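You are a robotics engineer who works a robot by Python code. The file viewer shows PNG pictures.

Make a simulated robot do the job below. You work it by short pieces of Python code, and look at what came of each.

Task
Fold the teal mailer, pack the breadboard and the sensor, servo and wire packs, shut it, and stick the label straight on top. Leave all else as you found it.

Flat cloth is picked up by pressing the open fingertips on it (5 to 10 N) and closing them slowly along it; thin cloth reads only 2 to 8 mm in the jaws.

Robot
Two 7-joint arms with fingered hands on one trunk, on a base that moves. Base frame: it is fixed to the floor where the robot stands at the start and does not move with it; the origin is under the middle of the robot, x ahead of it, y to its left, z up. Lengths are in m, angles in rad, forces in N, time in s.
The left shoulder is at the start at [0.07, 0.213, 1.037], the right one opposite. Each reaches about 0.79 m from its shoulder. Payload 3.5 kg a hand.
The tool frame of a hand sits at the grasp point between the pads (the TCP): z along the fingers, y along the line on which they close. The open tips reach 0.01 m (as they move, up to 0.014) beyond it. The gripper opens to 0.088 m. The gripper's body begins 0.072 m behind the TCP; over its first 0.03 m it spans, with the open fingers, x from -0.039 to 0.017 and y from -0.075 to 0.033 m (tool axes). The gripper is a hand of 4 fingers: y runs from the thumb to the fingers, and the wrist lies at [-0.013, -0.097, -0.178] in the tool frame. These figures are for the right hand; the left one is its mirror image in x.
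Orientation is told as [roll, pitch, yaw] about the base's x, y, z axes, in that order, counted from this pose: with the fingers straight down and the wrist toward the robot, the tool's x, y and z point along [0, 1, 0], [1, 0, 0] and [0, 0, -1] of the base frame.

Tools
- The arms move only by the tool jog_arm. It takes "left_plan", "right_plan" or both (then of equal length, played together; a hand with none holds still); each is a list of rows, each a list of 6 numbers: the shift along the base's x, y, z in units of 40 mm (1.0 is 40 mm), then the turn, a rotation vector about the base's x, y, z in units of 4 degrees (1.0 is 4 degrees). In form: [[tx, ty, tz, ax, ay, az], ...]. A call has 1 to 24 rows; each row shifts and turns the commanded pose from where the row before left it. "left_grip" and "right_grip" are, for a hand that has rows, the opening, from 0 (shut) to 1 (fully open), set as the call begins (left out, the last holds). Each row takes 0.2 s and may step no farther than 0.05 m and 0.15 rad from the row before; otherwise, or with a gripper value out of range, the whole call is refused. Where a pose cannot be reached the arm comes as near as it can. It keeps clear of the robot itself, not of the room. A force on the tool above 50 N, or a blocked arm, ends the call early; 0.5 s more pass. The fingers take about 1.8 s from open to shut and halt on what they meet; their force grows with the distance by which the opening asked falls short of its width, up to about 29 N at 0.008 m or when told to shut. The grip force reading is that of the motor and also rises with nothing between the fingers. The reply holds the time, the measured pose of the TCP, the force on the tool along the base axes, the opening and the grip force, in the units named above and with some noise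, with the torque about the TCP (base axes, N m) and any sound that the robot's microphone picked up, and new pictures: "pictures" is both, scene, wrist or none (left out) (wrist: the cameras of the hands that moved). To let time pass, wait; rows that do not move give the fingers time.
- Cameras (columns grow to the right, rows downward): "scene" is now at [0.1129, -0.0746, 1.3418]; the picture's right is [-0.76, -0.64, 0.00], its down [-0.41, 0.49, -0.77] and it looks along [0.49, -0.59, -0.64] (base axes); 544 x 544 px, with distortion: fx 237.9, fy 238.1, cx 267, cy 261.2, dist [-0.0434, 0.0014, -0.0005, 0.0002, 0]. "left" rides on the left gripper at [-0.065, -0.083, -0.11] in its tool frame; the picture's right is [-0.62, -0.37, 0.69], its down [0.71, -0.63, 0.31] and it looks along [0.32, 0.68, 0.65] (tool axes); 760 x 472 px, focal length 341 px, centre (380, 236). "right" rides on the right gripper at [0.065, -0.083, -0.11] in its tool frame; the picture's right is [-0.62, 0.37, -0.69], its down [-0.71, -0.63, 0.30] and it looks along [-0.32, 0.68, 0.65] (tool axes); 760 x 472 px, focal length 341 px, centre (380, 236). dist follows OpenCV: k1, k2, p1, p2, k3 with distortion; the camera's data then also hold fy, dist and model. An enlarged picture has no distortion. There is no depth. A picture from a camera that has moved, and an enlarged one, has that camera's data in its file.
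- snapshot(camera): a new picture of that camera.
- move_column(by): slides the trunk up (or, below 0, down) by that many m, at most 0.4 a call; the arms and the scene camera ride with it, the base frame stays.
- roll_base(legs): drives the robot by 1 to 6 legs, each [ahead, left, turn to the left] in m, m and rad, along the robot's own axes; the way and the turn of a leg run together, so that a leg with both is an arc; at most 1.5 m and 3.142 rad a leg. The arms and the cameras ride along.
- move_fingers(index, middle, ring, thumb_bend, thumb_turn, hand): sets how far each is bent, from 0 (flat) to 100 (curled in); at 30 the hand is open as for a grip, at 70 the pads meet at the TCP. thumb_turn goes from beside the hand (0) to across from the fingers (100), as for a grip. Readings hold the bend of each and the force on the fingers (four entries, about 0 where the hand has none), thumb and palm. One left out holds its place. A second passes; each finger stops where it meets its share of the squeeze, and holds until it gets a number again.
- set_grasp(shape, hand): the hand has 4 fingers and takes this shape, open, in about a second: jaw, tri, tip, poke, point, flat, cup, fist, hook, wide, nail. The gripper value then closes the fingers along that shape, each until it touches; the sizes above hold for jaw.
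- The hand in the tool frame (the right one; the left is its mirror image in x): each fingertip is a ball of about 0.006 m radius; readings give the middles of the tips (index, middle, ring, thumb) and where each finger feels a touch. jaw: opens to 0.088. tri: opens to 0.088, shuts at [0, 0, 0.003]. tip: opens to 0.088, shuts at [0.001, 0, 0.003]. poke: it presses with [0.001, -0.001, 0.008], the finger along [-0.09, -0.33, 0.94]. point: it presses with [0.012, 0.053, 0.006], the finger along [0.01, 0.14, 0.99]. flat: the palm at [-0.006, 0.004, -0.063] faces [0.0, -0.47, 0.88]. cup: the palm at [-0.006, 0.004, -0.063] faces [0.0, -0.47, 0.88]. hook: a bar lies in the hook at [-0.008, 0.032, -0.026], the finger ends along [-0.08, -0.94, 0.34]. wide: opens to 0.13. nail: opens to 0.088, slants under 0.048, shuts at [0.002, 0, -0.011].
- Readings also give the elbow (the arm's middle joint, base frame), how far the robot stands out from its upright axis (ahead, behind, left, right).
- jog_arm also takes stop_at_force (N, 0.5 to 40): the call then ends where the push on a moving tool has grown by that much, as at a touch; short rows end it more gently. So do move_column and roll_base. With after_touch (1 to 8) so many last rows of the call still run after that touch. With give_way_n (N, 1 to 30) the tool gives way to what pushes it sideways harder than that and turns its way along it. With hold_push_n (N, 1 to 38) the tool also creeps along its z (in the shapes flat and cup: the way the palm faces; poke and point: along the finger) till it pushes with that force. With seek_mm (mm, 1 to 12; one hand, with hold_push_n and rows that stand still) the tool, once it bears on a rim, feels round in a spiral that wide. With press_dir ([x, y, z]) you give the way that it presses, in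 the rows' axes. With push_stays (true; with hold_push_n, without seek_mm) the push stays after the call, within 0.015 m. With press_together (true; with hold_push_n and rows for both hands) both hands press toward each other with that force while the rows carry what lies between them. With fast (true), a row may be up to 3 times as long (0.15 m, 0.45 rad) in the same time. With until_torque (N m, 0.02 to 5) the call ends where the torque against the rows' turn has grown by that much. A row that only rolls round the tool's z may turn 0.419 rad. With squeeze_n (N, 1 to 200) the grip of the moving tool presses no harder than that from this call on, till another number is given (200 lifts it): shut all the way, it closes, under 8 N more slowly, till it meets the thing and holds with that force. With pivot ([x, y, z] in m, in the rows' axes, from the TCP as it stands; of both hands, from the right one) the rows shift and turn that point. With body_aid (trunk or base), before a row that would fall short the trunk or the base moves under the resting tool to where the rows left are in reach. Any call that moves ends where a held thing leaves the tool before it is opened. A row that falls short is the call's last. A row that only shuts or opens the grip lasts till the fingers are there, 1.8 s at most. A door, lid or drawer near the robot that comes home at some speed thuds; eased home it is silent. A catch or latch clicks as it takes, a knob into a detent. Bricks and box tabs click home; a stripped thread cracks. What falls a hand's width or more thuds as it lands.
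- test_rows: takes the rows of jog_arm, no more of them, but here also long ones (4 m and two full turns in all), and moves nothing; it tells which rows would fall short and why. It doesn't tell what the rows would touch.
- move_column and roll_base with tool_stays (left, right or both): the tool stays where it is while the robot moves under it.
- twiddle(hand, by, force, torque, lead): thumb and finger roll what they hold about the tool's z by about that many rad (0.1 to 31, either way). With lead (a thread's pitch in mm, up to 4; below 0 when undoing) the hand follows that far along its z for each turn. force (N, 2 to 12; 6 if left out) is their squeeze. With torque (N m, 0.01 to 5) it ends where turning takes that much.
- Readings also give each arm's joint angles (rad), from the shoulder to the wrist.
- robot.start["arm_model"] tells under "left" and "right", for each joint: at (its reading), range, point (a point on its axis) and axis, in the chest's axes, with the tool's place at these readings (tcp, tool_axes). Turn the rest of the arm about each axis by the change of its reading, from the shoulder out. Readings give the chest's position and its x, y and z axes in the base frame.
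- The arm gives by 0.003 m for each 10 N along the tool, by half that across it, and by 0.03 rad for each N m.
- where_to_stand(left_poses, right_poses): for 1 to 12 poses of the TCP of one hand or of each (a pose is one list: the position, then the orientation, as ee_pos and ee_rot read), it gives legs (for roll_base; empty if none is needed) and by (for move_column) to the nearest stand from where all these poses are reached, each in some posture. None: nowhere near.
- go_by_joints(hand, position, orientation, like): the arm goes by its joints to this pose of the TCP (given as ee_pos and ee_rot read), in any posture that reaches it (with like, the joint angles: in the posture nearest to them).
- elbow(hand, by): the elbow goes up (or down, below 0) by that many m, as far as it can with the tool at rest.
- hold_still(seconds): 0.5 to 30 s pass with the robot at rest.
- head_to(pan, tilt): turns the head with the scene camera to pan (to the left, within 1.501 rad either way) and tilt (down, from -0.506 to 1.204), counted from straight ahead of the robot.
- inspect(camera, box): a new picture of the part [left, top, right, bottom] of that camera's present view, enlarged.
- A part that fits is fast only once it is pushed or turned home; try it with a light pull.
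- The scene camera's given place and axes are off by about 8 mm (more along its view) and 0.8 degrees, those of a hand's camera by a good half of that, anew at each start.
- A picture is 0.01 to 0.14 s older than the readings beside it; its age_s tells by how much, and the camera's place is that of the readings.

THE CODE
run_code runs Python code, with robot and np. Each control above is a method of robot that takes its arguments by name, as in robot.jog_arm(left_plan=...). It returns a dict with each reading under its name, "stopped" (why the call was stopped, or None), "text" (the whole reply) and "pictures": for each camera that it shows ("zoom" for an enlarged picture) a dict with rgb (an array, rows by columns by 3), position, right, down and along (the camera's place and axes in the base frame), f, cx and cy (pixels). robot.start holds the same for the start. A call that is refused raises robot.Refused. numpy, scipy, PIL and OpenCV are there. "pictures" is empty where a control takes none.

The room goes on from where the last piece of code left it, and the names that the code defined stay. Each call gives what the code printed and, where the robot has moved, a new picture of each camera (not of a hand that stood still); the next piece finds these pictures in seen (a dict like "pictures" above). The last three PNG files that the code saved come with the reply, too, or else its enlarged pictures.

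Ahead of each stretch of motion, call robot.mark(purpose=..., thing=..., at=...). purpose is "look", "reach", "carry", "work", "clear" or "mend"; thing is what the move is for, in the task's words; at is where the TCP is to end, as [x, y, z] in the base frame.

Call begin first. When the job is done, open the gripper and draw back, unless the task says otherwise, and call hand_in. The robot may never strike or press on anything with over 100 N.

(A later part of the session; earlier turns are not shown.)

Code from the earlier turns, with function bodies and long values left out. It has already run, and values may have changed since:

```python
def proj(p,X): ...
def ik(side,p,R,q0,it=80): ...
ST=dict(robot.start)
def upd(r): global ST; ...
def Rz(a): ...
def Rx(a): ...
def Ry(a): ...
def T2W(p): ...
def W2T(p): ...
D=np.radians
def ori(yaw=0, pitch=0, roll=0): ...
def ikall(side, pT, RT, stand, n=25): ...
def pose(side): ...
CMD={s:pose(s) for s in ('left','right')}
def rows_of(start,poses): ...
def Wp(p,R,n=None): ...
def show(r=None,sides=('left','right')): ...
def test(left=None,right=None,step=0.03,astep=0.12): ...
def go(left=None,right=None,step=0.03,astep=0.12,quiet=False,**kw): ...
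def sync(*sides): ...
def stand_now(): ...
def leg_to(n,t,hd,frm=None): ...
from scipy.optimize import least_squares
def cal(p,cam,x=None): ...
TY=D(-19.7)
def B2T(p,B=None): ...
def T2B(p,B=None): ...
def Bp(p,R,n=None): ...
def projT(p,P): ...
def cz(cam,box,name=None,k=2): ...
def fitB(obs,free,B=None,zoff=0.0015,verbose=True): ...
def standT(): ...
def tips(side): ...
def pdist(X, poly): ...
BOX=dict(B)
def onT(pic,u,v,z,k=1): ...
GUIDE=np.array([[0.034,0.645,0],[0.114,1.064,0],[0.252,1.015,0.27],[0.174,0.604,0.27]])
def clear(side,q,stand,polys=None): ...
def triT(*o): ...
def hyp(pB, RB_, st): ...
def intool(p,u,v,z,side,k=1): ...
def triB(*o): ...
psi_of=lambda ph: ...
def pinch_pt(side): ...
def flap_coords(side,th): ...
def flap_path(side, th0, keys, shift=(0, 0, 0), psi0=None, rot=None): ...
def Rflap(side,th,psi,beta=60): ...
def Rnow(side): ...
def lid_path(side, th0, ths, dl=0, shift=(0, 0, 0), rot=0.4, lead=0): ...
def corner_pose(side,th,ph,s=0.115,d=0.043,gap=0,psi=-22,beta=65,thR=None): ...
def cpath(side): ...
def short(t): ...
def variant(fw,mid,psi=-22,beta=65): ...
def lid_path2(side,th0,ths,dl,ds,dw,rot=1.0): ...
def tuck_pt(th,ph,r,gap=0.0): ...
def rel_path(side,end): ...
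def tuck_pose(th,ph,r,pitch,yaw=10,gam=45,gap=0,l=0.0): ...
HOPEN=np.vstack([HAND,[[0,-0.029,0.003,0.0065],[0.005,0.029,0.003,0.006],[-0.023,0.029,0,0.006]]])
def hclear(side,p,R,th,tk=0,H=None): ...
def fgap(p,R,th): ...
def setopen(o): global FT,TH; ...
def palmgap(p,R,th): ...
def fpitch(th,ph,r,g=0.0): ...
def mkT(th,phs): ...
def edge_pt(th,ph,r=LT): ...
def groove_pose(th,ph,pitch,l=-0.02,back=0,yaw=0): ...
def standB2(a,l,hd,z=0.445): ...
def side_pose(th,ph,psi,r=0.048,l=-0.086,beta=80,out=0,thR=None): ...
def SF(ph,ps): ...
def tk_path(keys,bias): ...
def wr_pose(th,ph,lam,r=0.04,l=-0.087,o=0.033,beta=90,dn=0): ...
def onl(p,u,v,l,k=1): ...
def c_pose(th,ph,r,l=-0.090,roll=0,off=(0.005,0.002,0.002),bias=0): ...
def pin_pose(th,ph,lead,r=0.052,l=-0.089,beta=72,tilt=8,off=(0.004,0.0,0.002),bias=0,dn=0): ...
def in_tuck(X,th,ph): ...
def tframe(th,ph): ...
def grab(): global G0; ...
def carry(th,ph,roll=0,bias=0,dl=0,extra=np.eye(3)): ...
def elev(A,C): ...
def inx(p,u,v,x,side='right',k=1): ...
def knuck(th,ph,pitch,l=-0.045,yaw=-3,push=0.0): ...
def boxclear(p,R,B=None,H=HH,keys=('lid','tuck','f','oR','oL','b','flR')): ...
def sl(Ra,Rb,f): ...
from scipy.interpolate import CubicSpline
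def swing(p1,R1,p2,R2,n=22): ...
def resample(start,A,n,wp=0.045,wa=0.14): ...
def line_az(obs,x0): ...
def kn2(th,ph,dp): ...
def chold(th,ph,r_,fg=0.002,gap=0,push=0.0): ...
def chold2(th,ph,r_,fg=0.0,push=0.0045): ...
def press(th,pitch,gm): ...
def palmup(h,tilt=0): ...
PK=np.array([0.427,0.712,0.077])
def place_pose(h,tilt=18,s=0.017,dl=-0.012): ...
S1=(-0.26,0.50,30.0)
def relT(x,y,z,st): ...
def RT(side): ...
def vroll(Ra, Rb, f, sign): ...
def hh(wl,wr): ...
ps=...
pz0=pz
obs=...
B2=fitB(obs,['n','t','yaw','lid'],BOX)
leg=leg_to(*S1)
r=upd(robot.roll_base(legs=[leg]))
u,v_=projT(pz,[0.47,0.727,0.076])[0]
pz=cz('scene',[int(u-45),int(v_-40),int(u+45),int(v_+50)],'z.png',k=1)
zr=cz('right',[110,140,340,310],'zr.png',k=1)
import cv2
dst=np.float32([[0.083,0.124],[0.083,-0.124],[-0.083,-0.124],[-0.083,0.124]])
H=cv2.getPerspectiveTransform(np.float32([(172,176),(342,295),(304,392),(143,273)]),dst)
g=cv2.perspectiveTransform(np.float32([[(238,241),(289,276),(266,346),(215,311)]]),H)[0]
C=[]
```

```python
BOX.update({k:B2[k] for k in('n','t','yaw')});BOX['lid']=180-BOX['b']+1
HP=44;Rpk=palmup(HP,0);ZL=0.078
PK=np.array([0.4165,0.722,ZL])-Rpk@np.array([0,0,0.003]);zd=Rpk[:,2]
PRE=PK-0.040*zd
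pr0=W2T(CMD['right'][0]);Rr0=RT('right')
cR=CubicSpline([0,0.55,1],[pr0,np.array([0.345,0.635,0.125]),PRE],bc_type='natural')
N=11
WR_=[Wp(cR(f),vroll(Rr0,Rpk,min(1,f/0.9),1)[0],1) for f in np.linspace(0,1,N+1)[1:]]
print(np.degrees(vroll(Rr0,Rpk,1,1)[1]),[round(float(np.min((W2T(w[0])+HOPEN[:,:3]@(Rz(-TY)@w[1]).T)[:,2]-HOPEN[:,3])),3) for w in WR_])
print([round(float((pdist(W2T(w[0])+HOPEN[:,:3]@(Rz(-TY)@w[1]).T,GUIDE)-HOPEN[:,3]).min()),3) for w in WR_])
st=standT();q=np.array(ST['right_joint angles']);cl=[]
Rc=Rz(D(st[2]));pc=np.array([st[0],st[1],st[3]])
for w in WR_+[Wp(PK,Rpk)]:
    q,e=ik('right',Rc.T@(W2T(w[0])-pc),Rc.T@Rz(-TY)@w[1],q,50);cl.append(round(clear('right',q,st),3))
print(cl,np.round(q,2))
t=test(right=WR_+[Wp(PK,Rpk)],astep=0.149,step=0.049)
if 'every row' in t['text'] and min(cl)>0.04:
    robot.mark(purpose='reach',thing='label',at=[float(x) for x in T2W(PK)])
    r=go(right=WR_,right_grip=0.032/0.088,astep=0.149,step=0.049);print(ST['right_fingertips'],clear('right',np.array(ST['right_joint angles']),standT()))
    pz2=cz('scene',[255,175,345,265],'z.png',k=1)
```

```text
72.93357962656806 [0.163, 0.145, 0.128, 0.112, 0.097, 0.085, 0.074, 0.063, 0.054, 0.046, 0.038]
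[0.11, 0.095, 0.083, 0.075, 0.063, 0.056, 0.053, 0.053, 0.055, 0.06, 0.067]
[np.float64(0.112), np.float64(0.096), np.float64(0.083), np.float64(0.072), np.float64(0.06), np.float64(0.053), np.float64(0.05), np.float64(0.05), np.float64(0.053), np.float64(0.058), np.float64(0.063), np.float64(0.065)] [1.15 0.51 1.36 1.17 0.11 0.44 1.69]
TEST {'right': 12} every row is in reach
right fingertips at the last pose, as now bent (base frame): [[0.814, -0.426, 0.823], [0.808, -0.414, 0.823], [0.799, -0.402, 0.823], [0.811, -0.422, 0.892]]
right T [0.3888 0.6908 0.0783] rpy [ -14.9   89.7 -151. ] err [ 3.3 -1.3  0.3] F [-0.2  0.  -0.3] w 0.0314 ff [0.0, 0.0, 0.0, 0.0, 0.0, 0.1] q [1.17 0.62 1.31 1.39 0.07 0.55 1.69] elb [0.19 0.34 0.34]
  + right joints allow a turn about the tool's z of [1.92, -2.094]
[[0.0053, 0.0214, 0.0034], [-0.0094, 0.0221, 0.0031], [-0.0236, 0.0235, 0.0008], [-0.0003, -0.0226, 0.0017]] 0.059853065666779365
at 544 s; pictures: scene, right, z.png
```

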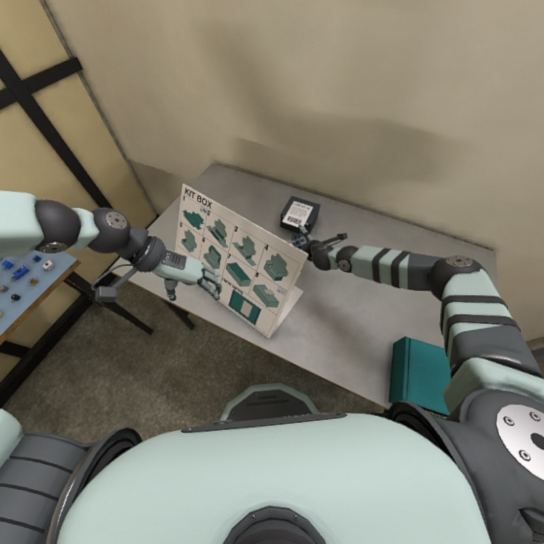

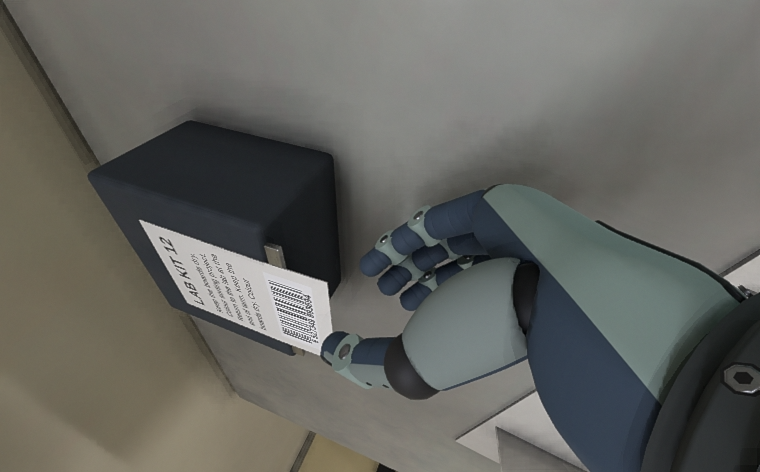

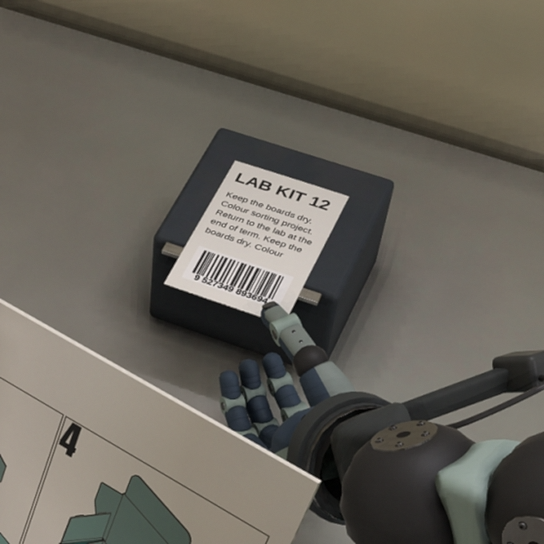

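```python
zr2=cz('right',[120,200,400,374],'zr.png',k=1)
pr=cal(seen['right'],'right')
for nm,a,b in [('FR',(140,220),(378,97)),('NR',(328,282),(426,375)),('FL',(189,307),(209,166)),('NL',(320,356),(238,443))]:
    print(nm,triT((pr,1,*a),(zr,1,*b)))
def fit_label(obs,x0,free_tilt=False):
    def corners(x):
        c=np.array([[0.057,0.038,0],[0.057,-0.038,0],[-0.057,-0.038,0],[-0.057,0.038,0]])
        R=Rz(x[3])@(Ry(x[4])@Rx(x[5]) if len(x)>4 else np.eye(3));return x[:3]+c@R.T
    s=least_squares(lambda x:np.concatenate([projT(p,corners(x)[i])[0]-np.array(uv)/k for p,k,i,uv in obs]),x0,x_scale=0.001)
    print(np.round(s.x[:3],4),np.round(np.degrees(s.x[3:]),1),'res',np.round(s.fun,1));return s.x,corners(s.x)
x,c=fit_label([(pr,1,1,(140,220)),(pr,1,2,(328,282)),(pr,1,0,(189,307)),(pr,1,3,(320,356))],np.array([0.463,0.726,0.078,0]));print(np.round(c,4))
```

```text
FR (array([0.521 , 0.6907, 0.0772]), array([0.0009, 0.0009]))
NR (array([0.4062, 0.6887, 0.0774]), array([0.0004, 0.0004]))
FL (array([0.5167, 0.7638, 0.0808]), array([0.0018, 0.0018]))
NL (array([0.4106, 0.7623, 0.079 ]), array([0.0047, 0.0047]))
[0.4698 0.7354 0.0734] [-0.9] res [ 2.   0.2 -6.7  2.7 -2.3 -7.1  8.6  2.5]
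[[0.5274 0.7725 0.0734]
 [0.5261 0.6965 0.0734]
 [0.4121 0.6984 0.0734]
 [0.4134 0.7744 0.0734]]
at 544 s; pictures: zr.png
```

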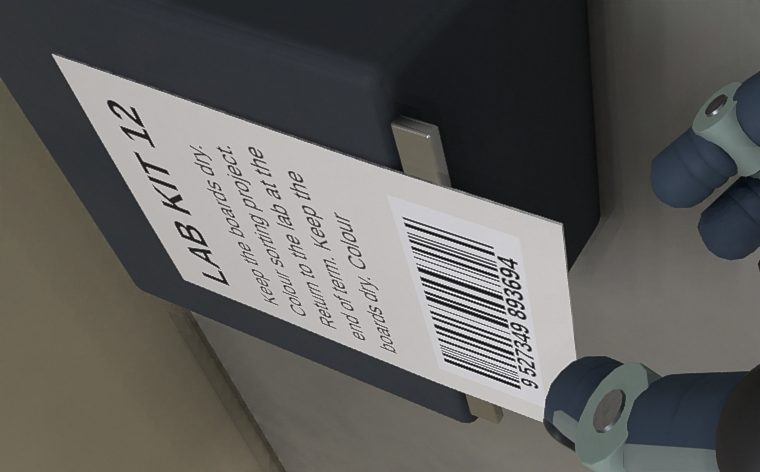

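```python
o2=[(zr2,1,1,(52,54)),(zr2,1,0,(184,281)),(zr2,1,2,(563,224))]
o1=[(zr,1,0,(209,166)),(zr,1,1,(378,97)),(zr,1,2,(426,375)),(zr,1,3,(238,443))]
x,c=fit_label(o2,np.array([0.463,0.726,0.078,0]));print(np.round(c,4))
x,c=fit_label(o1,np.array([0.463,0.726,0.078,0]))
x,c=fit_label(o1+o2,np.array([0.463,0.726,0.078,0]));print(np.round(c,4))
print(triT((zr2,1,438,123),(zr,1,445,283)),triT((zr2,1,391,123),(zr,1,441,281)))
for tp in ST['right_fingertips'][:2]+ST['right_fingertips'][3:]:
    p,R=pose('right');print(np.round(proj(zr2,np.array([p+R@np.array(tp)]))[0]))
```

```text
[0.4623 0.7274 0.078 ] [0.7] res [-0.9 -1.1  2.1 -0.4 -0.6  1.1]
[[0.5188 0.7662 0.078 ]
 [0.5198 0.6902 0.078 ]
 [0.4058 0.6887 0.078 ]
 [0.4048 0.7647 0.078 ]]
[0.4635 0.7268 0.0778] [0.5] res [ 0.4  0.5  0.7  0.1 -0.1 -1.2 -0.9  0.7]
[0.4627 0.7274 0.0778] [0.6] res [-1.   3.  -0.7  2.2 -1.   1.1 -1.8  3.4 -1.9 -2.7  0.7 -1.9 -2.1 -0. ]
[[0.5193 0.766  0.0778]
 [0.5201 0.69   0.0778]
 [0.4061 0.6888 0.0778]
 [0.4053 0.7648 0.0778]]
(array([0.437 , 0.6809, 0.0708]), array([0.0035, 0.0035])) (array([0.4379, 0.6772, 0.0776]), array([0.0004, 0.0004]))
[670. 162.]
[722. 213.]
[586. 383.]
at 544 s; pictures: none, as the robot has not moved
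```

```python
PK=np.array([0.4158,0.722,0.0776])-Rpk@np.array([0,0,0.003])
robot.mark(purpose='reach',thing='label',at=[float(x) for x in T2W(PK)])
r=go(right=[Wp(PK,Rpk,3)])
p,R=pose('right');print(np.round([W2T(p+R@np.array(t_)) for t_ in ST['right_fingertips']],4))
r=go(right=[Wp(PK,Rpk,6)],right_grip=0,squeeze_n=8);print(ST['right_fingertips'])
zr2=cz('right',[140,180,440,366],'zr.png',k=1)
```

```text
right T [0.4167 0.7199 0.0765] rpy [ -18.2   89.8 -154.3] err [ 3.  -0.  -1.1] F [-0.2  0.6 -1. ] w 0.0314 ff [0.1, 0.1, 0.1, 0.0, 0.1, 0.1] q [1.17 0.5  1.33 1.17 0.11 0.44 1.71] elb [0.18 0.37 0.34]
  + right joints allow a turn about the tool's z of [1.396, -1.571]
[[0.4227 0.7184 0.0551]
 [0.4123 0.7288 0.0544]
 [0.4008 0.7374 0.053 ]
 [0.4178 0.7213 0.0991]]
right T [0.4169 0.7197 0.0763] rpy [ -17.2   89.7 -153.4] err [ 3.2 -0.2 -1.3] F [ 0.9  0.3 -0.2] w 0.0002 ff [5.0, 2.4, 0.0, 0.0, 7.3, 0.0] q [1.17 0.5  1.33 1.17 0.11 0.44 1.71] elb [0.18 0.37 0.34]
  + left_mean force [0.15, -0.01, -0.04]
  + right_mean force [0.04, -0.19, -0.06]
  + right_touch [[0.0046, -0.0023, 0.0035], [-0.0078, -0.0031, 0.0023], None, [0.0006, -0.0034, 0.0018]]
  + right joints allow a turn about the tool's z of [1.396, -1.571]
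[[0.0052, 0.0019, 0.0041], [-0.0094, 0.0011, 0.0031], [-0.0231, -0.0007, 0.0005], [0.0009, -0.0068, 0.0018]]
at 547 s; pictures: scene, right, zr.png
```

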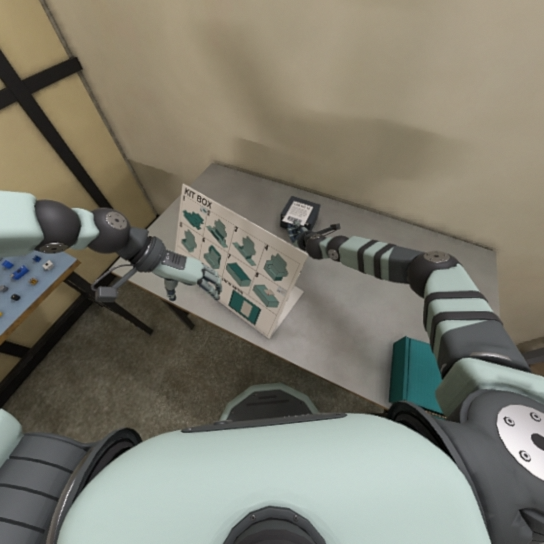

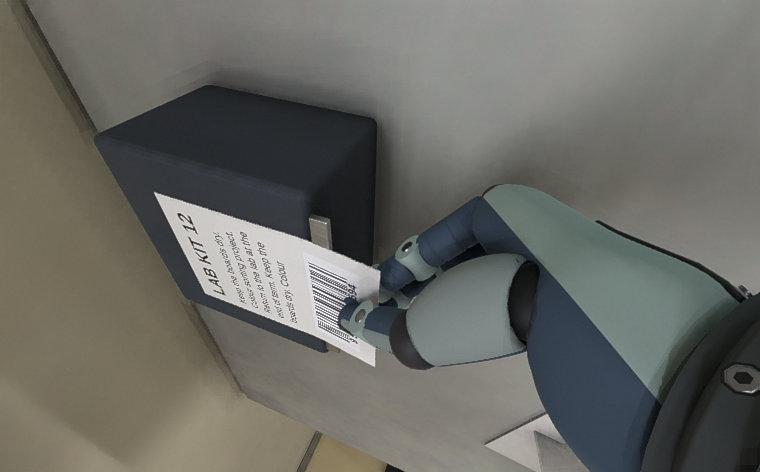

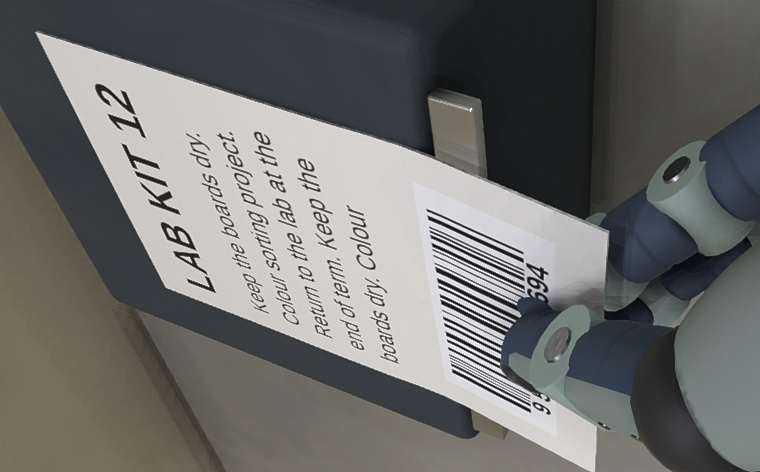

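```python
W=[Wp(PK+[-0.008,0,0.008],Rpk,2),Wp(PK+[-0.022,-0.004,0.03],Rpk,2),Wp(PK+[-0.03,-0.015,0.055],Rpk,2)]
robot.mark(purpose='carry',thing='label',at=[float(x) for x in T2W(B2T([-0.035,-0.02,0.11]))])
r=go(right=W,stop_at_force=7);print(ST['right_fingertips'])
pz2=cz('scene',[255,175,345,265],'z.png',k=1)
```

```text
right T [0.3865 0.703  0.1322] rpy [ -20.7   89.8 -156.8] err [ 2.9 -2.  -0.4] F [-0.1  0.2  0.5] w 0.0002 ff [5.4, 2.3, 0.0, 0.0, 7.7, 0.0] q [1.24 0.66 1.41 1.52 0.24 0.62 1.74] elb [0.19 0.33 0.36]
  + right_touch [[0.0041, -0.0013, 0.003], [-0.0081, -0.0031, 0.0029], None, [0.0003, -0.0028, 0.0017]]
  + right joints allow a turn about the tool's z of [2.443, -4.887]
[[0.004, 0.0009, 0.0029], [-0.0094, 0.0011, 0.0031], [-0.0231, -0.0007, 0.0005], [0.0009, -0.0068, 0.0018]]
at 550 s; pictures: scene, right, z.png
```

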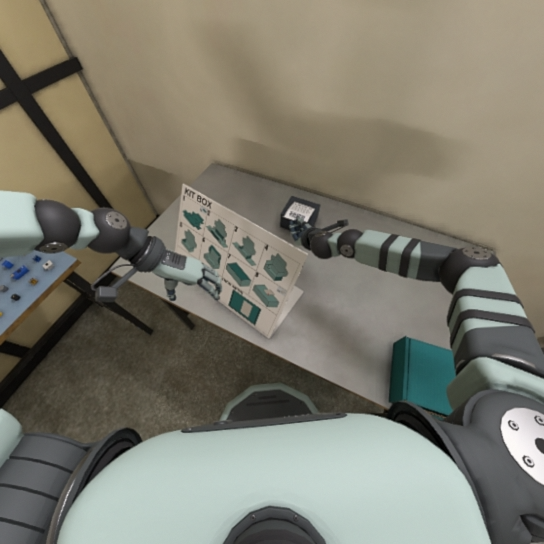

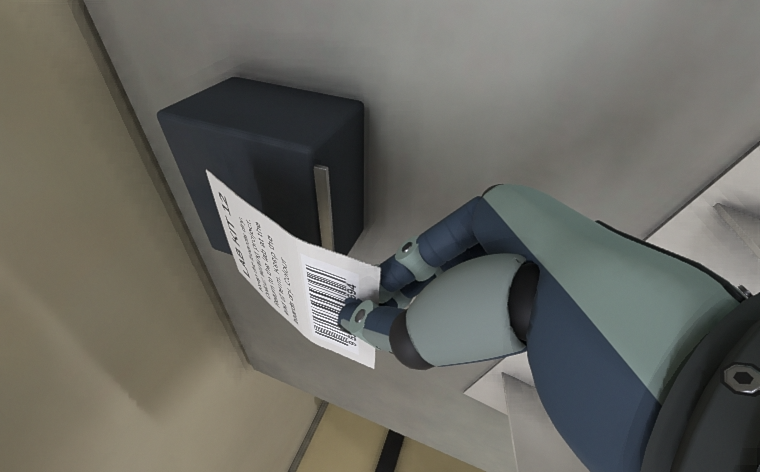

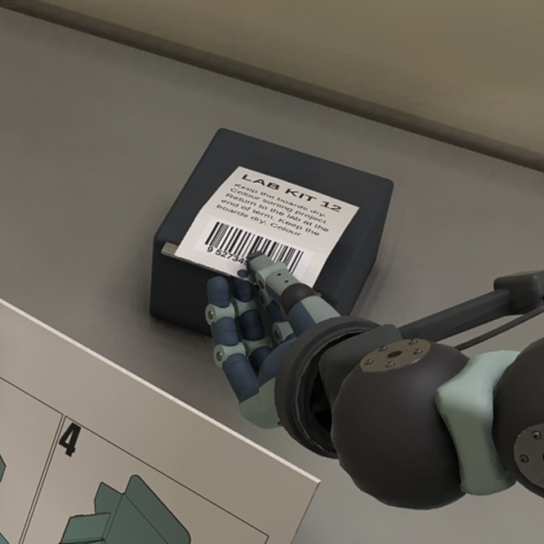

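```python
zr2=cz('right',[170,150,430,390],'zr.png',k=1)
pr=cal(seen['right'],'right')
for nm,a,b in [('FR',(206,170),(358,207)),('FL',(245,287),(239,166)),('NL',(374,368),(176,256))]:
    print(nm,triT((pr,1,*a),(pz2,1,*b)))
print(clear('right',np.array(ST['right_joint angles']),standT()))
```

```text
FR (array([0.4832, 0.6752, 0.1093]), array([0.0008, 0.0008]))
FL (array([0.469 , 0.7465, 0.1239]), array([0.0016, 0.0016]))
NL (array([0.3755, 0.7464, 0.1403]), array([0.0001, 0.0001]))
0.03150045343924497
at 550 s; pictures: zr.png
```

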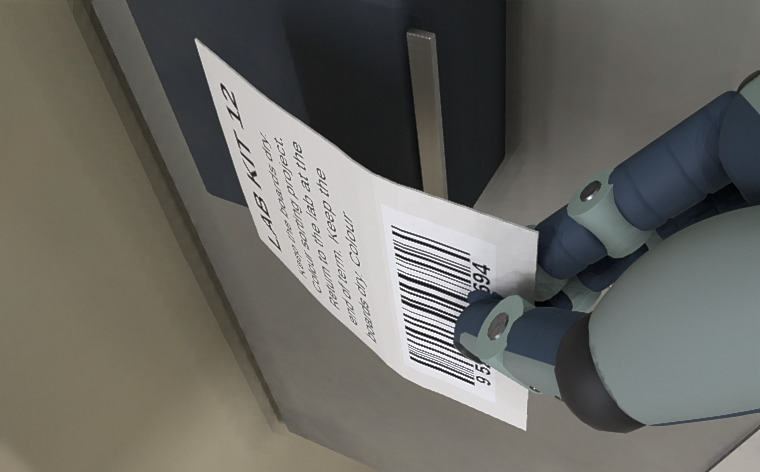

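```python
SEG=0.038
def lab_pts(x):
    # x: centre of near edge (3), yaw, pitch, roll of first part, hinge 1, hinge 2  (table frame); rows: right,left for each of 4 lines
    R=Rz(x[3])@Ry(x[4])@Rx(x[5]);p=np.array(x[:3]);out=[];a=0
    for i in range(4):
        out+= [p+R@[0,-0.038,0],p+R@[0,0.038,0]]
        a+= 0 if i==0 else (x[6] if i==1 else x[7]);p=p+R@Ry(a)@[SEG,0,0]
    return np.array(out)
def fit_flex(obs,x0):
    s=least_squares(lambda x:np.concatenate([projT(p,lab_pts(x)[i])[0]-np.array(uv)/k for p,k,i,uv in obs]+[[(x[7]-0.3*x[6])*3]]),x0,x_scale=0.001)
    print(np.round(s.x[:3],4),np.round(np.degrees(s.x[3:]),1),'res',np.round(s.fun,1));return s.x
xl=fit_flex([(zr2,1,0,(538,231)),(zr2,1,1,(527,430)),(zr2,1,2,(378,175)),(zr2,1,3,(400,376)),(zr2,1,6,(196,39)),(zr2,1,7,(261,238)),(pz2,1,6,(358,207)),(pz2,1,7,(239,166)),(pz2,1,1,(176,256))],np.array([0.375,0.71,0.135,0,0,0,0.3,0.1]))
LP=lab_pts(xl);print(np.round(LP,4))
p,R=pose('right');LT_tool=np.array([R.T@(T2W(x)-p) for x in LP]);print(np.round(LT_tool,4))
```

```text
[0.376  0.7117 0.1378] [ 0.5  2.6  2.3  5.6 25.5] res [ 3.6  1.  -1.2  0.5 -5.1 -2.8  2.6 -0.4 -1.  -1.  -1.4  0.8 -1.4  2.3 -2.1  1.4 -5.2 -1.   1.2]
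[[0.3763 0.6737 0.1362]
 [0.3758 0.7496 0.1393]
 [0.4142 0.674  0.1345]
 [0.4137 0.75   0.1376]
 [0.4519 0.6745 0.1291]
 [0.4513 0.7504 0.1322]
 [0.4835 0.6756 0.108 ]
 [0.483  0.7515 0.1111]]
[[ 0.014  -0.004  -0.0277]
 [-0.0411 -0.0071  0.0246]
 [ 0.0401 -0.0024 -0.0001]
 [-0.015  -0.0055  0.0522]
 [ 0.0658  0.003   0.0273]
 [ 0.0108 -0.0002  0.0796]
 [ 0.087   0.024   0.0509]
 [ 0.0319  0.0208  0.1032]]
at 550 s; pictures: none, as the robot has not moved
```

```python
sync('right')
Rcur=RT('right');pcur=W2T(CMD['right'][0]);yawL=xl[3]
NE=(LT_tool[0]+LT_tool[1])/2;FE=(LT_tool[6]+LT_tool[7])/2
Rlab=Rx(-D(1.5))@Rz(-yawL)@Rcur      # hand orientation (box frame) that sets the label straight and level across
TL_=-0.019;FAR=0.057+0.002
def lay(tilt,hz):
    # pinch height hz over the lid; the far edge, once it rests on the lid, is at FAR
    R=Ry(D(tilt))@Rlab;pin=np.array([0.001,-0.003,0.003]);d=Rlab@(pin-NE);Lr=0.114-d[0]
    a=FAR-np.sqrt((Lr-0.002)**2-min(hz,0.045)**2);return np.array([a,TL_+d[1],0.081+hz])-R@pin,R
for hz in (0.07,0.05,0.032):
    p,R=lay(12,hz);print(hz,np.round(p,4),np.round(p+R@FE,4),np.round(((p+HOPEN[[0,1,2,3],:3]@R.T)[:,2]-HOPEN[[0,1,2,3],3]),3))
RL=ori(-88,0)
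for st in [(-0.355,0.16,5),(-0.34,0.20,0),(-0.36,0.12,7),(-0.35,0.17,12)]:
    st4=(*st,standT()[3]);Q=Rz(D(stand_now()[2]-st[2]))
    pT=relT(0.52,-0.22,0.2,stand_now());Rtr=Q@Rz(D(BOX['yaw']))@Rlab
    rr=[Wp((pcur+pT)/2+[0.02,0,0],sl(Rcur,Rtr,0.5)),Wp(pT,Rtr)]+[hyp(*lay(ti,hz),st4) for ti,hz in((6,0.09),(12,0.06),(12,0.032))]
    ll=[hyp(np.array([0.02,0.03,0.17]),RL,st4)]*3+[hyp(np.array([0.043,TL_,0.09]),RL,st4),hyp(np.array([-0.04,TL_,0.09]),RL,st4)]
    t=robot.test_rows(right_plan=rows_of(CMD['right'],rr),left_plan=rows_of(CMD['left'],ll));print(st,short(t['text'])[:300])
    p,R=lay(12,0.032);print([(round(m,2),np.round(q,1).tolist()) for m,q,e in ikall('right',B2T(p),Rz(D(BOX['yaw']))@R,st4,8)[:1]],[(round(m,2)) for m,q,e in ikall('left',B2T([0.043,TL_,0.09]),Rz(D(BOX['yaw']))@RL,st4,8)[:1]])
```

```text
0.07 [-0.0323 -0.0279  0.1487] [ 0.0576 -0.0188  0.1062] [0.115 0.118 0.138 0.128]
0.05 [-0.0323 -0.0279  0.1287] [ 0.0576 -0.0188  0.0862] [0.095 0.098 0.118 0.108]
0.032 [-0.0378 -0.0279  0.1107] [ 0.0521 -0.0188  0.0682] [0.077 0.08  0.1   0.09 ]
(-0.355, 0.16, 5) every row is in reach
[(np.float64(0.36), [1.9, -0.0, -0.1, 2.2, -0.8, 0.6, 2.1])] [np.float64(0.44)]
(-0.34, 0.2, 0) every row is in reach
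[(np.float64(0.35), [1.9, 0.0, -0.1, 2.2, -0.9, 0.6, 1.9])] [np.float64(0.57)]
(-0.36, 0.12, 7) every row is in reach
[(np.float64(0.38), [0.8, 0.8, 1.7, 2.1, 0.5, 0.7, 1.5])] [np.float64(0.48)]
(-0.35, 0.17, 12) every row is in reach
[(np.float64(0.25), [1.8, 0.3, -0.0, 2.3, -0.8, 0.6, 1.8])] [np.float64(0.25)]
at 550 s; pictures: scene
```

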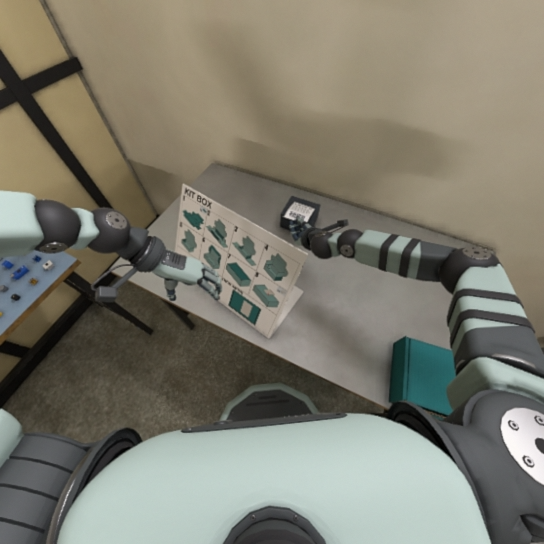

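```python
S2=(-0.345,0.19,2.0);Q=Rz(D(stand_now()[2]-S2[2]))
pT=relT(0.52,-0.22,0.20,stand_now());Rtr=Q@Rz(D(BOX['yaw']))@Ry(D(4))@Rlab
c=CubicSpline([0,0.5,1],[pcur,(pcur+pT)/2+[0.022,-0.008,0.005],pT],bc_type='natural')
W=[Wp(c(f),sl(Rcur,Rtr,f),1) for f in (0.08,0.22,0.4,0.6,0.78,0.92,1)]
st=standT();q=np.array(ST['right_joint angles']);cl=[];Rc=Rz(D(st[2]));pc=np.array([st[0],st[1],st[3]])
for w in W:
    q,e=ik('right',Rc.T@(W2T(w[0])-pc),Rc.T@Rz(-TY)@w[1],q,50);cl.append(round(float(clear('right',q,st)),3))
print(cl)
if min(cl)>0.03:
    robot.mark(purpose='carry',thing='label',at=[float(x) for x in T2W(B2T(lay(16,0.038)[0]))])
    r=go(right=W,astep=0.149,step=0.049)
    if not r['stopped']:
        r=upd(robot.roll_base(legs=[leg_to(*S2)]));sync();show(r);print(stand_now())
        pz=cal(r['pictures']['scene'],'scene');u,v_=projT(pz,B2T([0,0,0.08]))[0];print(u,v_)
        ps=cz('scene',[int(u-65),int(v_-60),int(u+65),int(v_+60)],'s.png',k=1)
```

```text
[0.044, 0.064, 0.095, 0.115, 0.123, 0.122, 0.12]
right T [0.3036 0.5718 0.2009] rpy [ -24.2   85.8 -125.8] err [-0.5  1.4  0.9] F [ 0.5 -0.7  0.4] w 0.0002 ff [5.3, 2.4, 0.0, 0.0, 7.7, 0.1] q [ 1.48  1.28  1.32  1.95  0.43 -0.06  1.36] elb [0.14 0.17 0.43]
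  + right_touch [[0.0039, -0.0012, 0.0025], [-0.0079, -0.0033, 0.0036], None, [-0.0001, -0.0035, 0.0021]]
  + right joints allow a turn about the tool's z of [2.443, -4.538]
left T [0.0018 0.3303 0.2613] rpy [ -7.4   0.6 -89.9] err [0. 0. 0.] F [0.7 0.2 0. ] w 0.0775 ff [0.1, 0.0, 0.0, 0.0, 0.0, 0.0] q [ 2.57  0.55  0.26  2.18 -0.04 -0.59 -1.55] elb [-0.13  0.56  0.65]
right T [ 0.1749 -0.0154  0.1995] rpy [ -24.2   85.8 -155. ] err [0. 0. 0.] F [-0.1 -0.5 -0.4] w 0.0002 ff [5.4, 2.5, 0.0, 0.0, 7.7, 0.0] q [ 1.48  1.28  1.32  1.95  0.43 -0.06  1.36] elb [-0.16 -0.29  0.43]
  + right_touch [[0.0042, -0.0024, 0.0028], [-0.008, -0.0031, 0.003], None, [-0.0001, -0.0027, 0.0024]]
(np.float64(-0.3475506539831101), np.float64(0.19540161704545328), np.float64(1.4226463353267378))
267.2831604400497 286.1829255099645
at 555 s; pictures: scene, right, left, s.png
```

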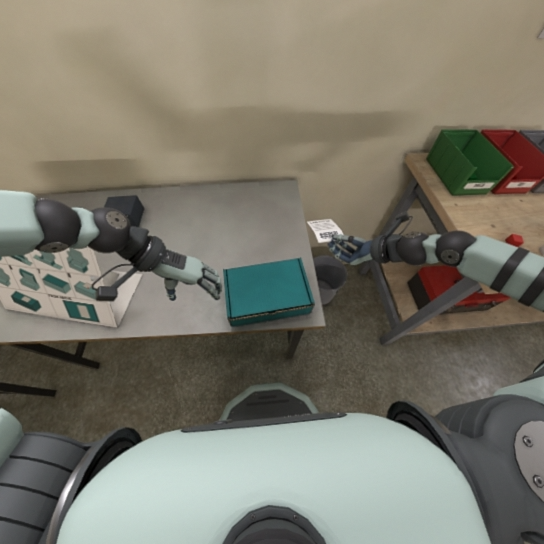

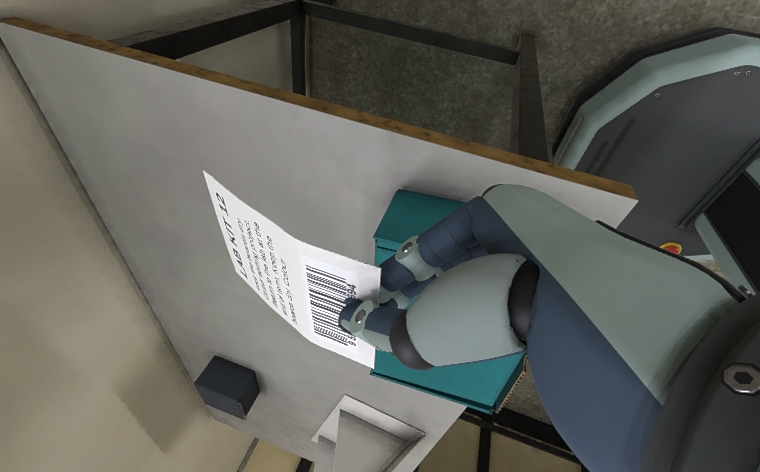

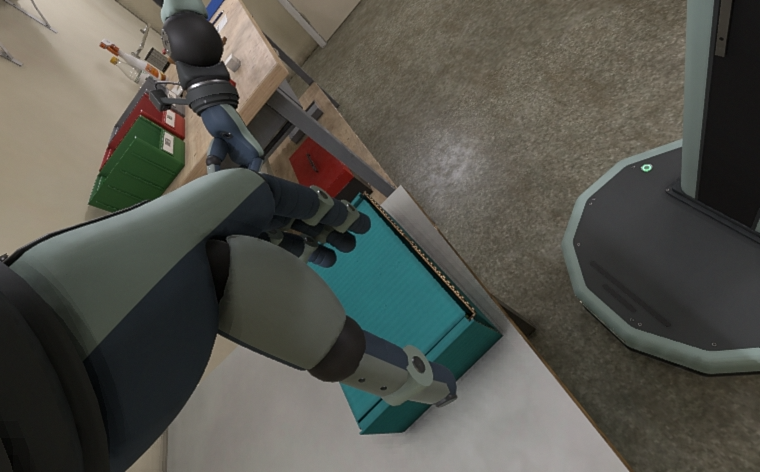

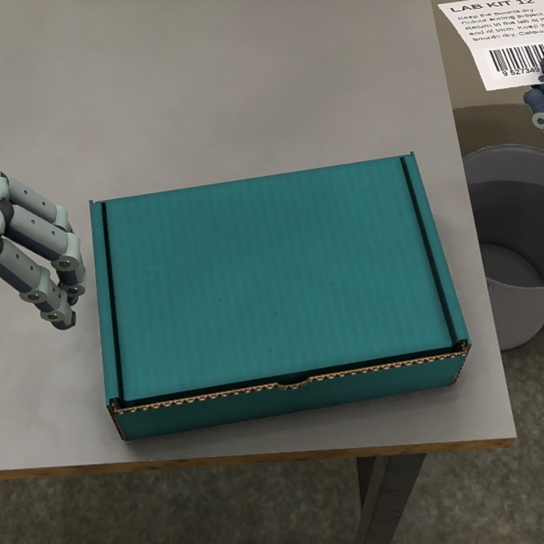

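```python
obs=[(ps,1,'lid',1,(106,202)),(ps,1,'lid',0,(400,157)),(ps,1,'lid',3,(451,346)),(ps,1,'lid',2,(123,401)),(ps,1,'f',1,(127,440)),(ps,1,'f',0,(455,384))]
B2=fitB(obs,['n','t','yaw'],BOX);BOX.update(B2)
print([np.round(T2B(onT(ps,*uv,0.080)),4).tolist() for uv in((106,202),(400,157),(451,346),(123,401))])
pH,RH=lay(13,0.066);pr0=T2B(W2T(CMD['right'][0]));Rr0=Rnow('right');pl0=T2B(W2T(CMD['left'][0]));Rl0=Rnow('left')
PLW=np.array([0.046,0.045,0.135])
ease=[0.07,0.2,0.37,0.55,0.72,0.86,0.96,1]
WR_=[Bp(pr0+(pH-pr0)*np.array([f,f,f**2]),sl(Rr0,RH,f),1) for f in ease]
WL_=[Bp(pl0+(PLW-pl0)*np.array([f,f,f**1.5]),sl(Rl0,RL,f),1) for f in ease]
print([hh(a,b) for a,b in zip(WL_,WR_)],hh(Bp(np.array([0.043,TL_,0.09]),RL),Bp(*lay(16,0.038))))
t=test(left=WL_,right=WR_,step=0.049)
if 'every row' in t['text']:
    robot.mark(purpose='carry',thing='label',at=[float(x) for x in T2W(B2T(lay(16,0.038)[0]))])
    r=go(left=WL_,right=WR_,left_grip=0.04/0.088,step=0.049)
    ps=cz('scene',[202,226,332,346],'s.png',k=1)
```

```text
fit {'n': 0.1048, 't': 0.1725, 'yaw': 6.2857} res [ 0.9 -0.4 -1.4  0.8  0.8 -1.1  2.8 -1.6  2.3  1.2 -5.9  2.6]
[[0.08, 0.1133, 0.08], [0.0807, -0.1135, 0.08], [-0.0765, -0.1108, 0.08], [-0.0766, 0.1143, 0.08]]
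[0.282, 0.238, 0.183, 0.13, 0.083, 0.063, 0.059, 0.059] 0.035
TEST {'left': 8, 'right': 8} every row is in reach
left fingertips at the last pose, as now bent (base frame): [[0.374, -0.844, 0.911], [0.388, -0.847, 0.91], [0.401, -0.851, 0.914], [0.397, -0.756, 0.912]]
right fingertips at the last pose, as now bent (base frame): [[0.298, -0.854, 0.923], [0.291, -0.843, 0.925], [0.283, -0.832, 0.929], [0.297, -0.851, 0.932]]
left T [0.1473 0.2236 0.1351] rpy [  0.    0.  -81.5] err [1.7 1.3 0.1] F [0.8 0.4 0.4] w 0.0399 ff [0.0, 0.1, 0.0, 0.0, 0.1, 0.0] q [ 1.95  0.19  0.48  1.57 -0.13 -0.34 -1.4 ] elb [-0.01  0.45  0.53]
right T [0.0762 0.1424 0.145 ] rpy [ -37.5   77.  -167.4] err [0.5 1.2 0.2] F [-0.3 -0.   0.2] w 0.0002 ff [5.2, 2.5, 0.1, 0.0, 7.7, 0.0] q [1.34 0.95 1.27 2.24 0.42 0.48 1.66] elb [-0.08 -0.24  0.39]
  + right_touch [[0.0036, -0.0016, 0.0026], [-0.0085, -0.003, 0.0025], None, [0.0001, -0.003, 0.0024]]
  + left joints allow a turn about the tool's z of [2.443, -2.443]
  + right joints allow a turn about the tool's z of [1.92, -0.524]
at 558 s; pictures: scene, right, left, s.png
```

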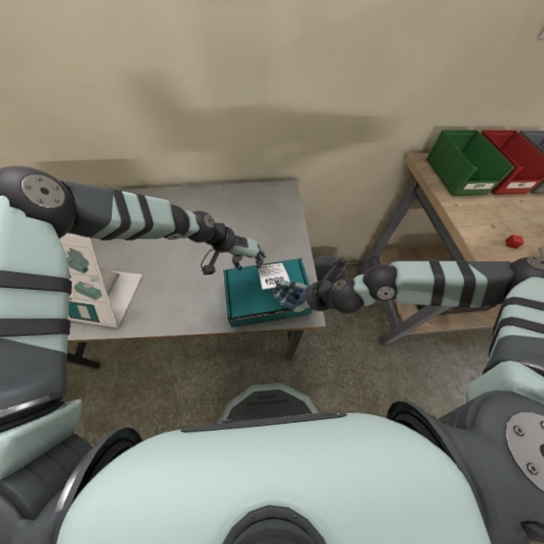

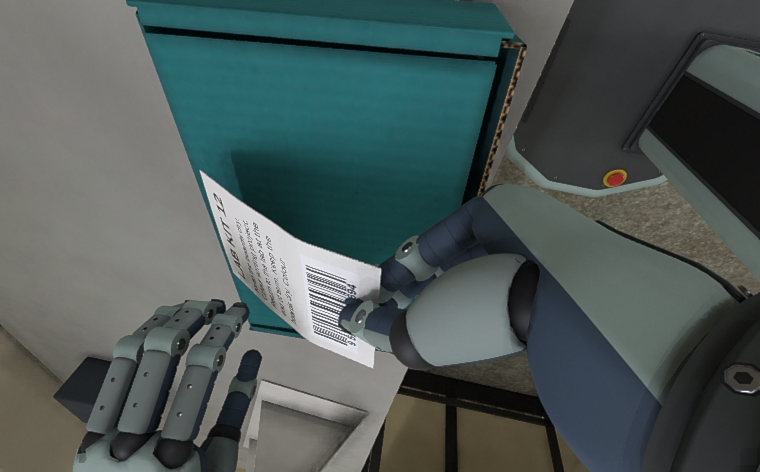

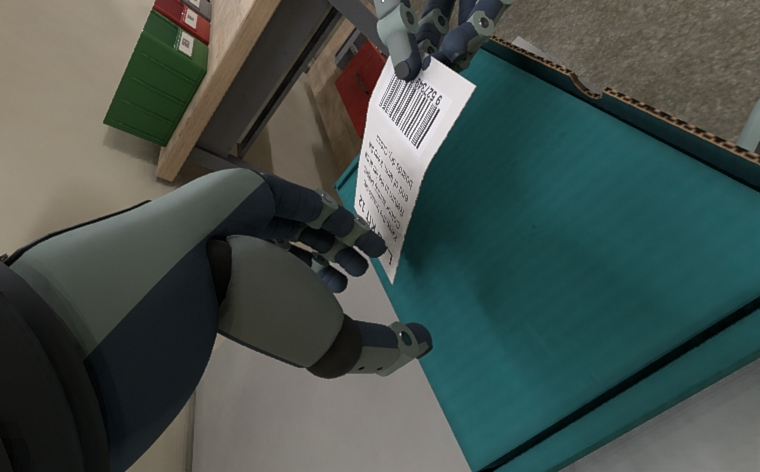

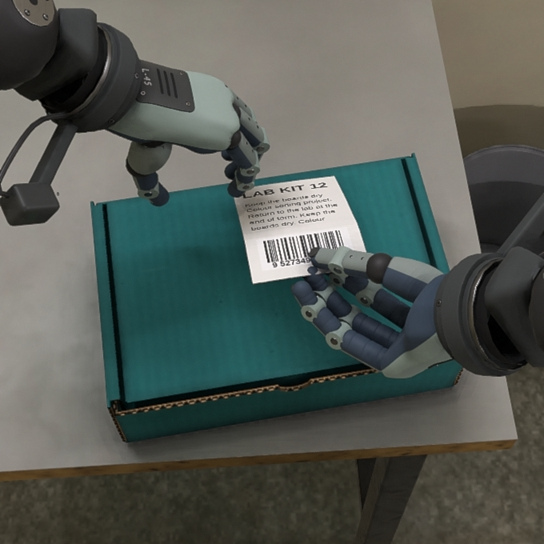

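```python
pr=cal(seen['right'],'right');pl=cal(seen['left'],'left')
print('FR',triB((pr,1,201,171),(ps,1,334,176)))
print('NL',triB((pr,1,374,367),(pl,1,476,85),(ps,1,252,284)))
print('FL',triB((pr,1,238,282),(pl,1,392,284)))
print('NR',triB((pr,1,381,265),(pl,1,388,56)))
print('H1R',triB((pr,1,299,240),(ps,1,355,217)),'H1L',triB((pr,1,310,340),(ps,1,243,233),(pl,1,427,168)))
print('lid by right cam',[np.round(T2B(onT(pr,*uv,0.080)),4).tolist() for uv in((147,34),(497,64))])
print('lid by left cam',[np.round(T2B(onT(pl,*uv,0.080)),4).tolist() for uv in((486,466),(757,298),(480,50))])
p,R=pose('right');print(np.round([T2B(W2T(p+R@x)) for x in LT_tool],4))
zr2=cz('right',[170,150,430,390],'zr.png',k=1);zl2=cz('left',[320,40,520,300],'zl.png',k=1)
```

```text
FR (array([ 0.0592, -0.0556,  0.104 ]), array([0.0001, 0.0001]))
NL (array([-0.0395,  0.0197,  0.1523]), array([0.0004, 0.0012, 0.0008]))
FL (array([0.0578, 0.0246, 0.1087]), array([0.001, 0.001]))
NR (array([-0.0333, -0.0552,  0.1499]), array([0.0063, 0.0063]))
H1R (array([-0.0029, -0.0559,  0.1449]), array([0.0027, 0.0027])) H1L (array([-0.0015,  0.0198,  0.1441]), array([0.0013, 0.0027, 0.0014]))
lid by right cam [[0.0812, -0.1099, 0.08], [-0.0752, -0.1109, 0.08]]
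lid by left cam [[0.0745, 0.1124, 0.08], [-0.0459, 0.1126, 0.08], [-0.0725, -0.0886, 0.08]]
[[-0.0408 -0.0559  0.1519]
 [-0.0407  0.0201  0.1532]
 [-0.0042 -0.0558  0.1418]
 [-0.004   0.0202  0.1431]
 [ 0.0313 -0.0557  0.1282]
 [ 0.0314  0.0203  0.1295]
 [ 0.0575 -0.0552  0.1007]
 [ 0.0576  0.0208  0.102 ]]
at 558 s; pictures: zr.png, zl.png
```

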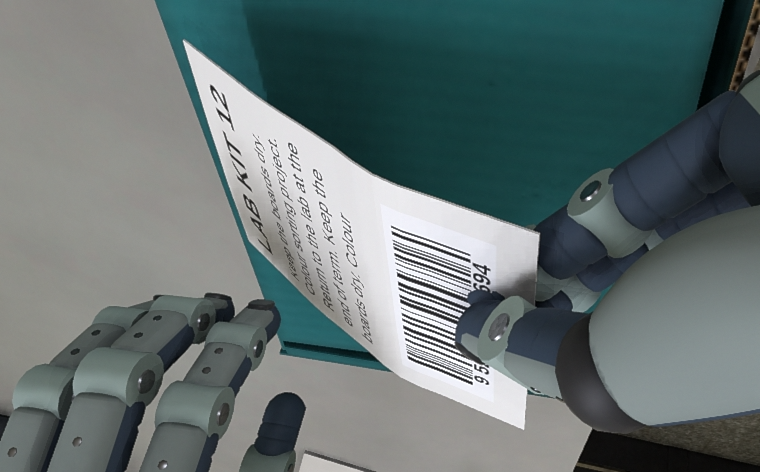

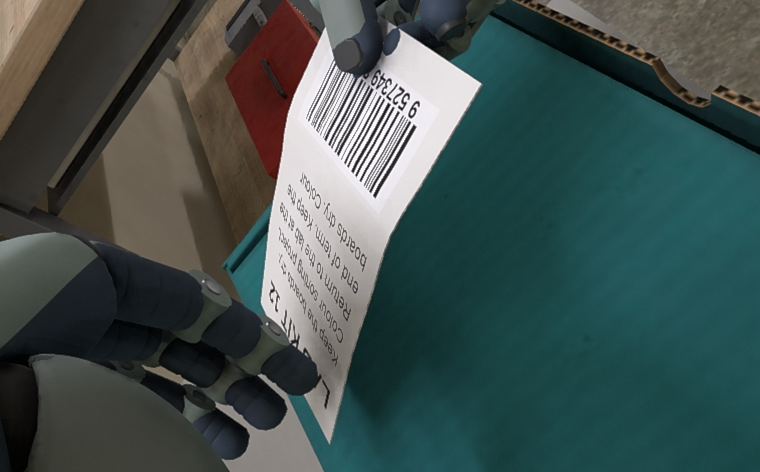

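```python
pr0=T2B(W2T(CMD['right'][0]));Rr0=Rnow('right');pl0=T2B(W2T(CMD['left'][0]));Rl0=Rnow('left')
pD=pr0+[-0.002,0,-0.0275];RL=ori(-85,0);PL1=np.array([0.0505,-0.018,0.098])
WR_=[Bp(pr0+(pD-pr0)*f,Rr0,1) for f in (0.2,0.45,0.7,0.88,1,1)]
WL_=[Bp(pl0+(PL1-pl0)*np.array([f,f,g]),sl(Rl0,RL,f),1) for f,g in ((0.15,0.05),(0.4,0.2),(0.68,0.42),(0.9,0.65),(1,0.87),(1,1))]
print([hh(a,b) for a,b in zip(WL_,WR_)])
robot.mark(purpose='carry',thing='label',at=[float(x) for x in WR_[-1][0]])
r=go(left=WL_,right=WR_)
print(np.round(tips('left'),4))
pr=cal(robot.snapshot(camera='right')['pictures']['right'],'right');ps=cz('scene',[202,226,332,346],'s.png',k=1)
```

```text
[0.054, 0.051, 0.048, 0.046, 0.045, 0.044]
left T [0.1591 0.1615 0.0986] rpy [ -0.1   0.1 -78.6] err [2.1 1.4 0.6] F [-0.4  0.3  1.2] w 0.0399 ff [0.1, 0.1, 0.0, 0.0, 0.0, 0.0] q [ 1.8   0.03  0.55  1.38 -0.09 -0.28 -1.3 ] elb [0.01 0.41 0.49]
right T [0.0738 0.1419 0.1198] rpy [ -37.5   76.9 -167.3] err [0.1 1.  2.5] F [-0.   0.6  1.2] w 0.0002 ff [5.2, 2.6, 0.1, 0.0, 7.8, 0.1] q [1.26 0.93 1.24 2.19 0.32 0.48 1.56] elb [-0.08 -0.23  0.38]
  + right_touch [[0.0037, -0.0022, 0.0036], [-0.008, -0.003, 0.0031], None, [0.0001, -0.0027, 0.002]]
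  + left joints allow a turn about the tool's z of [1.047, -2.094]
  + right joints allow a turn about the tool's z of [2.443, -0.524]
[[ 0.0504 -0.0431  0.0959]
 [ 0.064  -0.0419  0.0952]
 [ 0.0781 -0.0406  0.0985]
 [ 0.0502  0.0105  0.0959]]
at 559 s; pictures: scene, right, left, s.png
```

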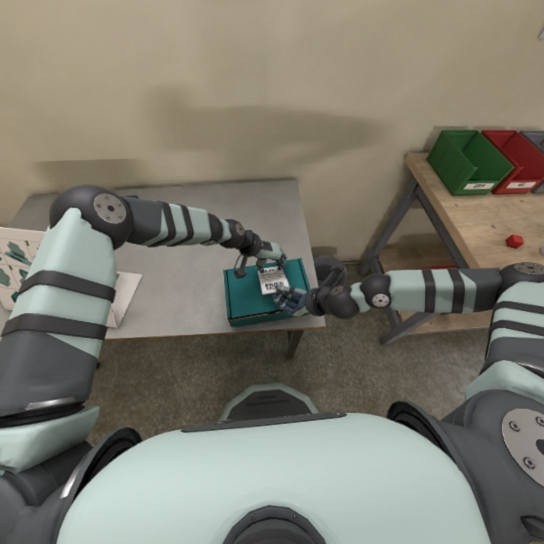

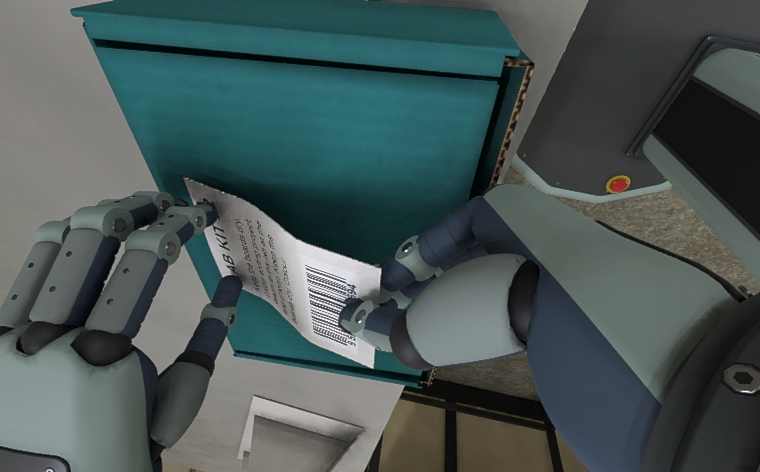

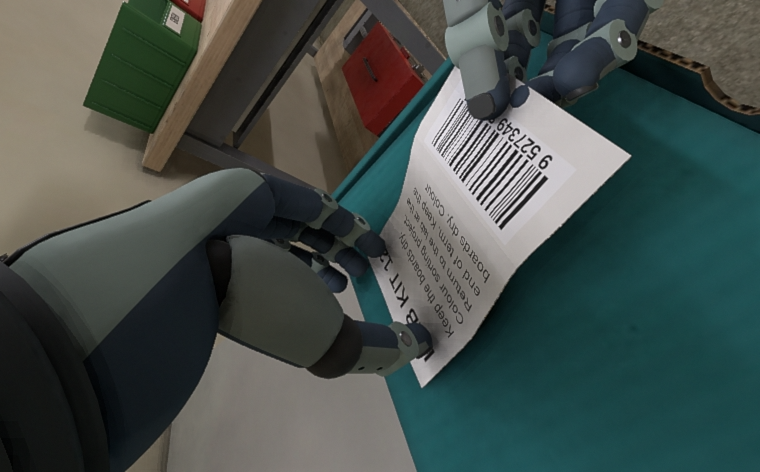

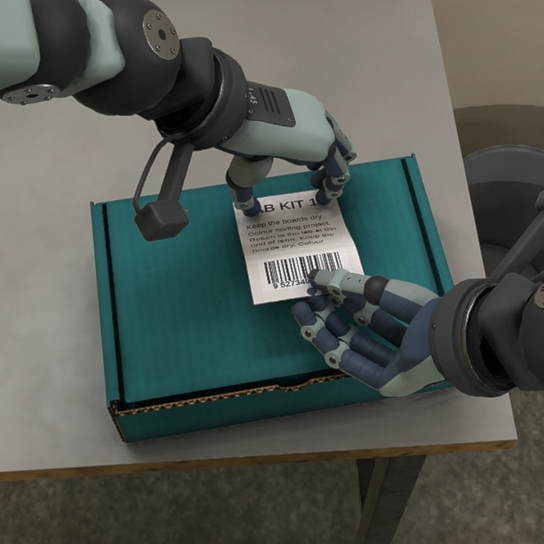

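```python
pl=cal(robot.snapshot(camera='left')['pictures']['left'],'left')
print('FR',np.round(T2B(onT(pr,184,177,0.081)),4),np.round(T2B(onT(ps,327,191,0.081)),4),'FL',np.round(T2B(onT(pl,421,388,0.081)),4),'far edge by left',np.round(T2B(onT(pl,378,282,0.081)),4),np.round(T2B(onT(pl,408,355,0.081)),4))
print('NL',triB((pr,1,374,367),(pl,1,631,156),(ps,1,254,305)))
print('scene far edge',np.round(T2B(onT(ps,262,199,0.081)),4),np.round(T2B(onT(ps,310,191.5,0.081)),4))
z=cz('scene',[250,255,300,305],'z.png',k=1)
```

```text
FR [ 0.0652 -0.0544  0.081 ] [ 0.0612 -0.0519  0.081 ] FL [0.0651 0.0193 0.081 ] far edge by left [ 0.0649 -0.0383  0.081 ] [0.0649 0.0042 0.081 ]
NL (array([-0.0409,  0.0196,  0.1243]), array([0.0009, 0.0014, 0.0011]))
scene far edge [ 0.0628 -0.0025  0.081 ] [ 0.063  -0.0392  0.081 ]
at 559 s; pictures: z.png
```

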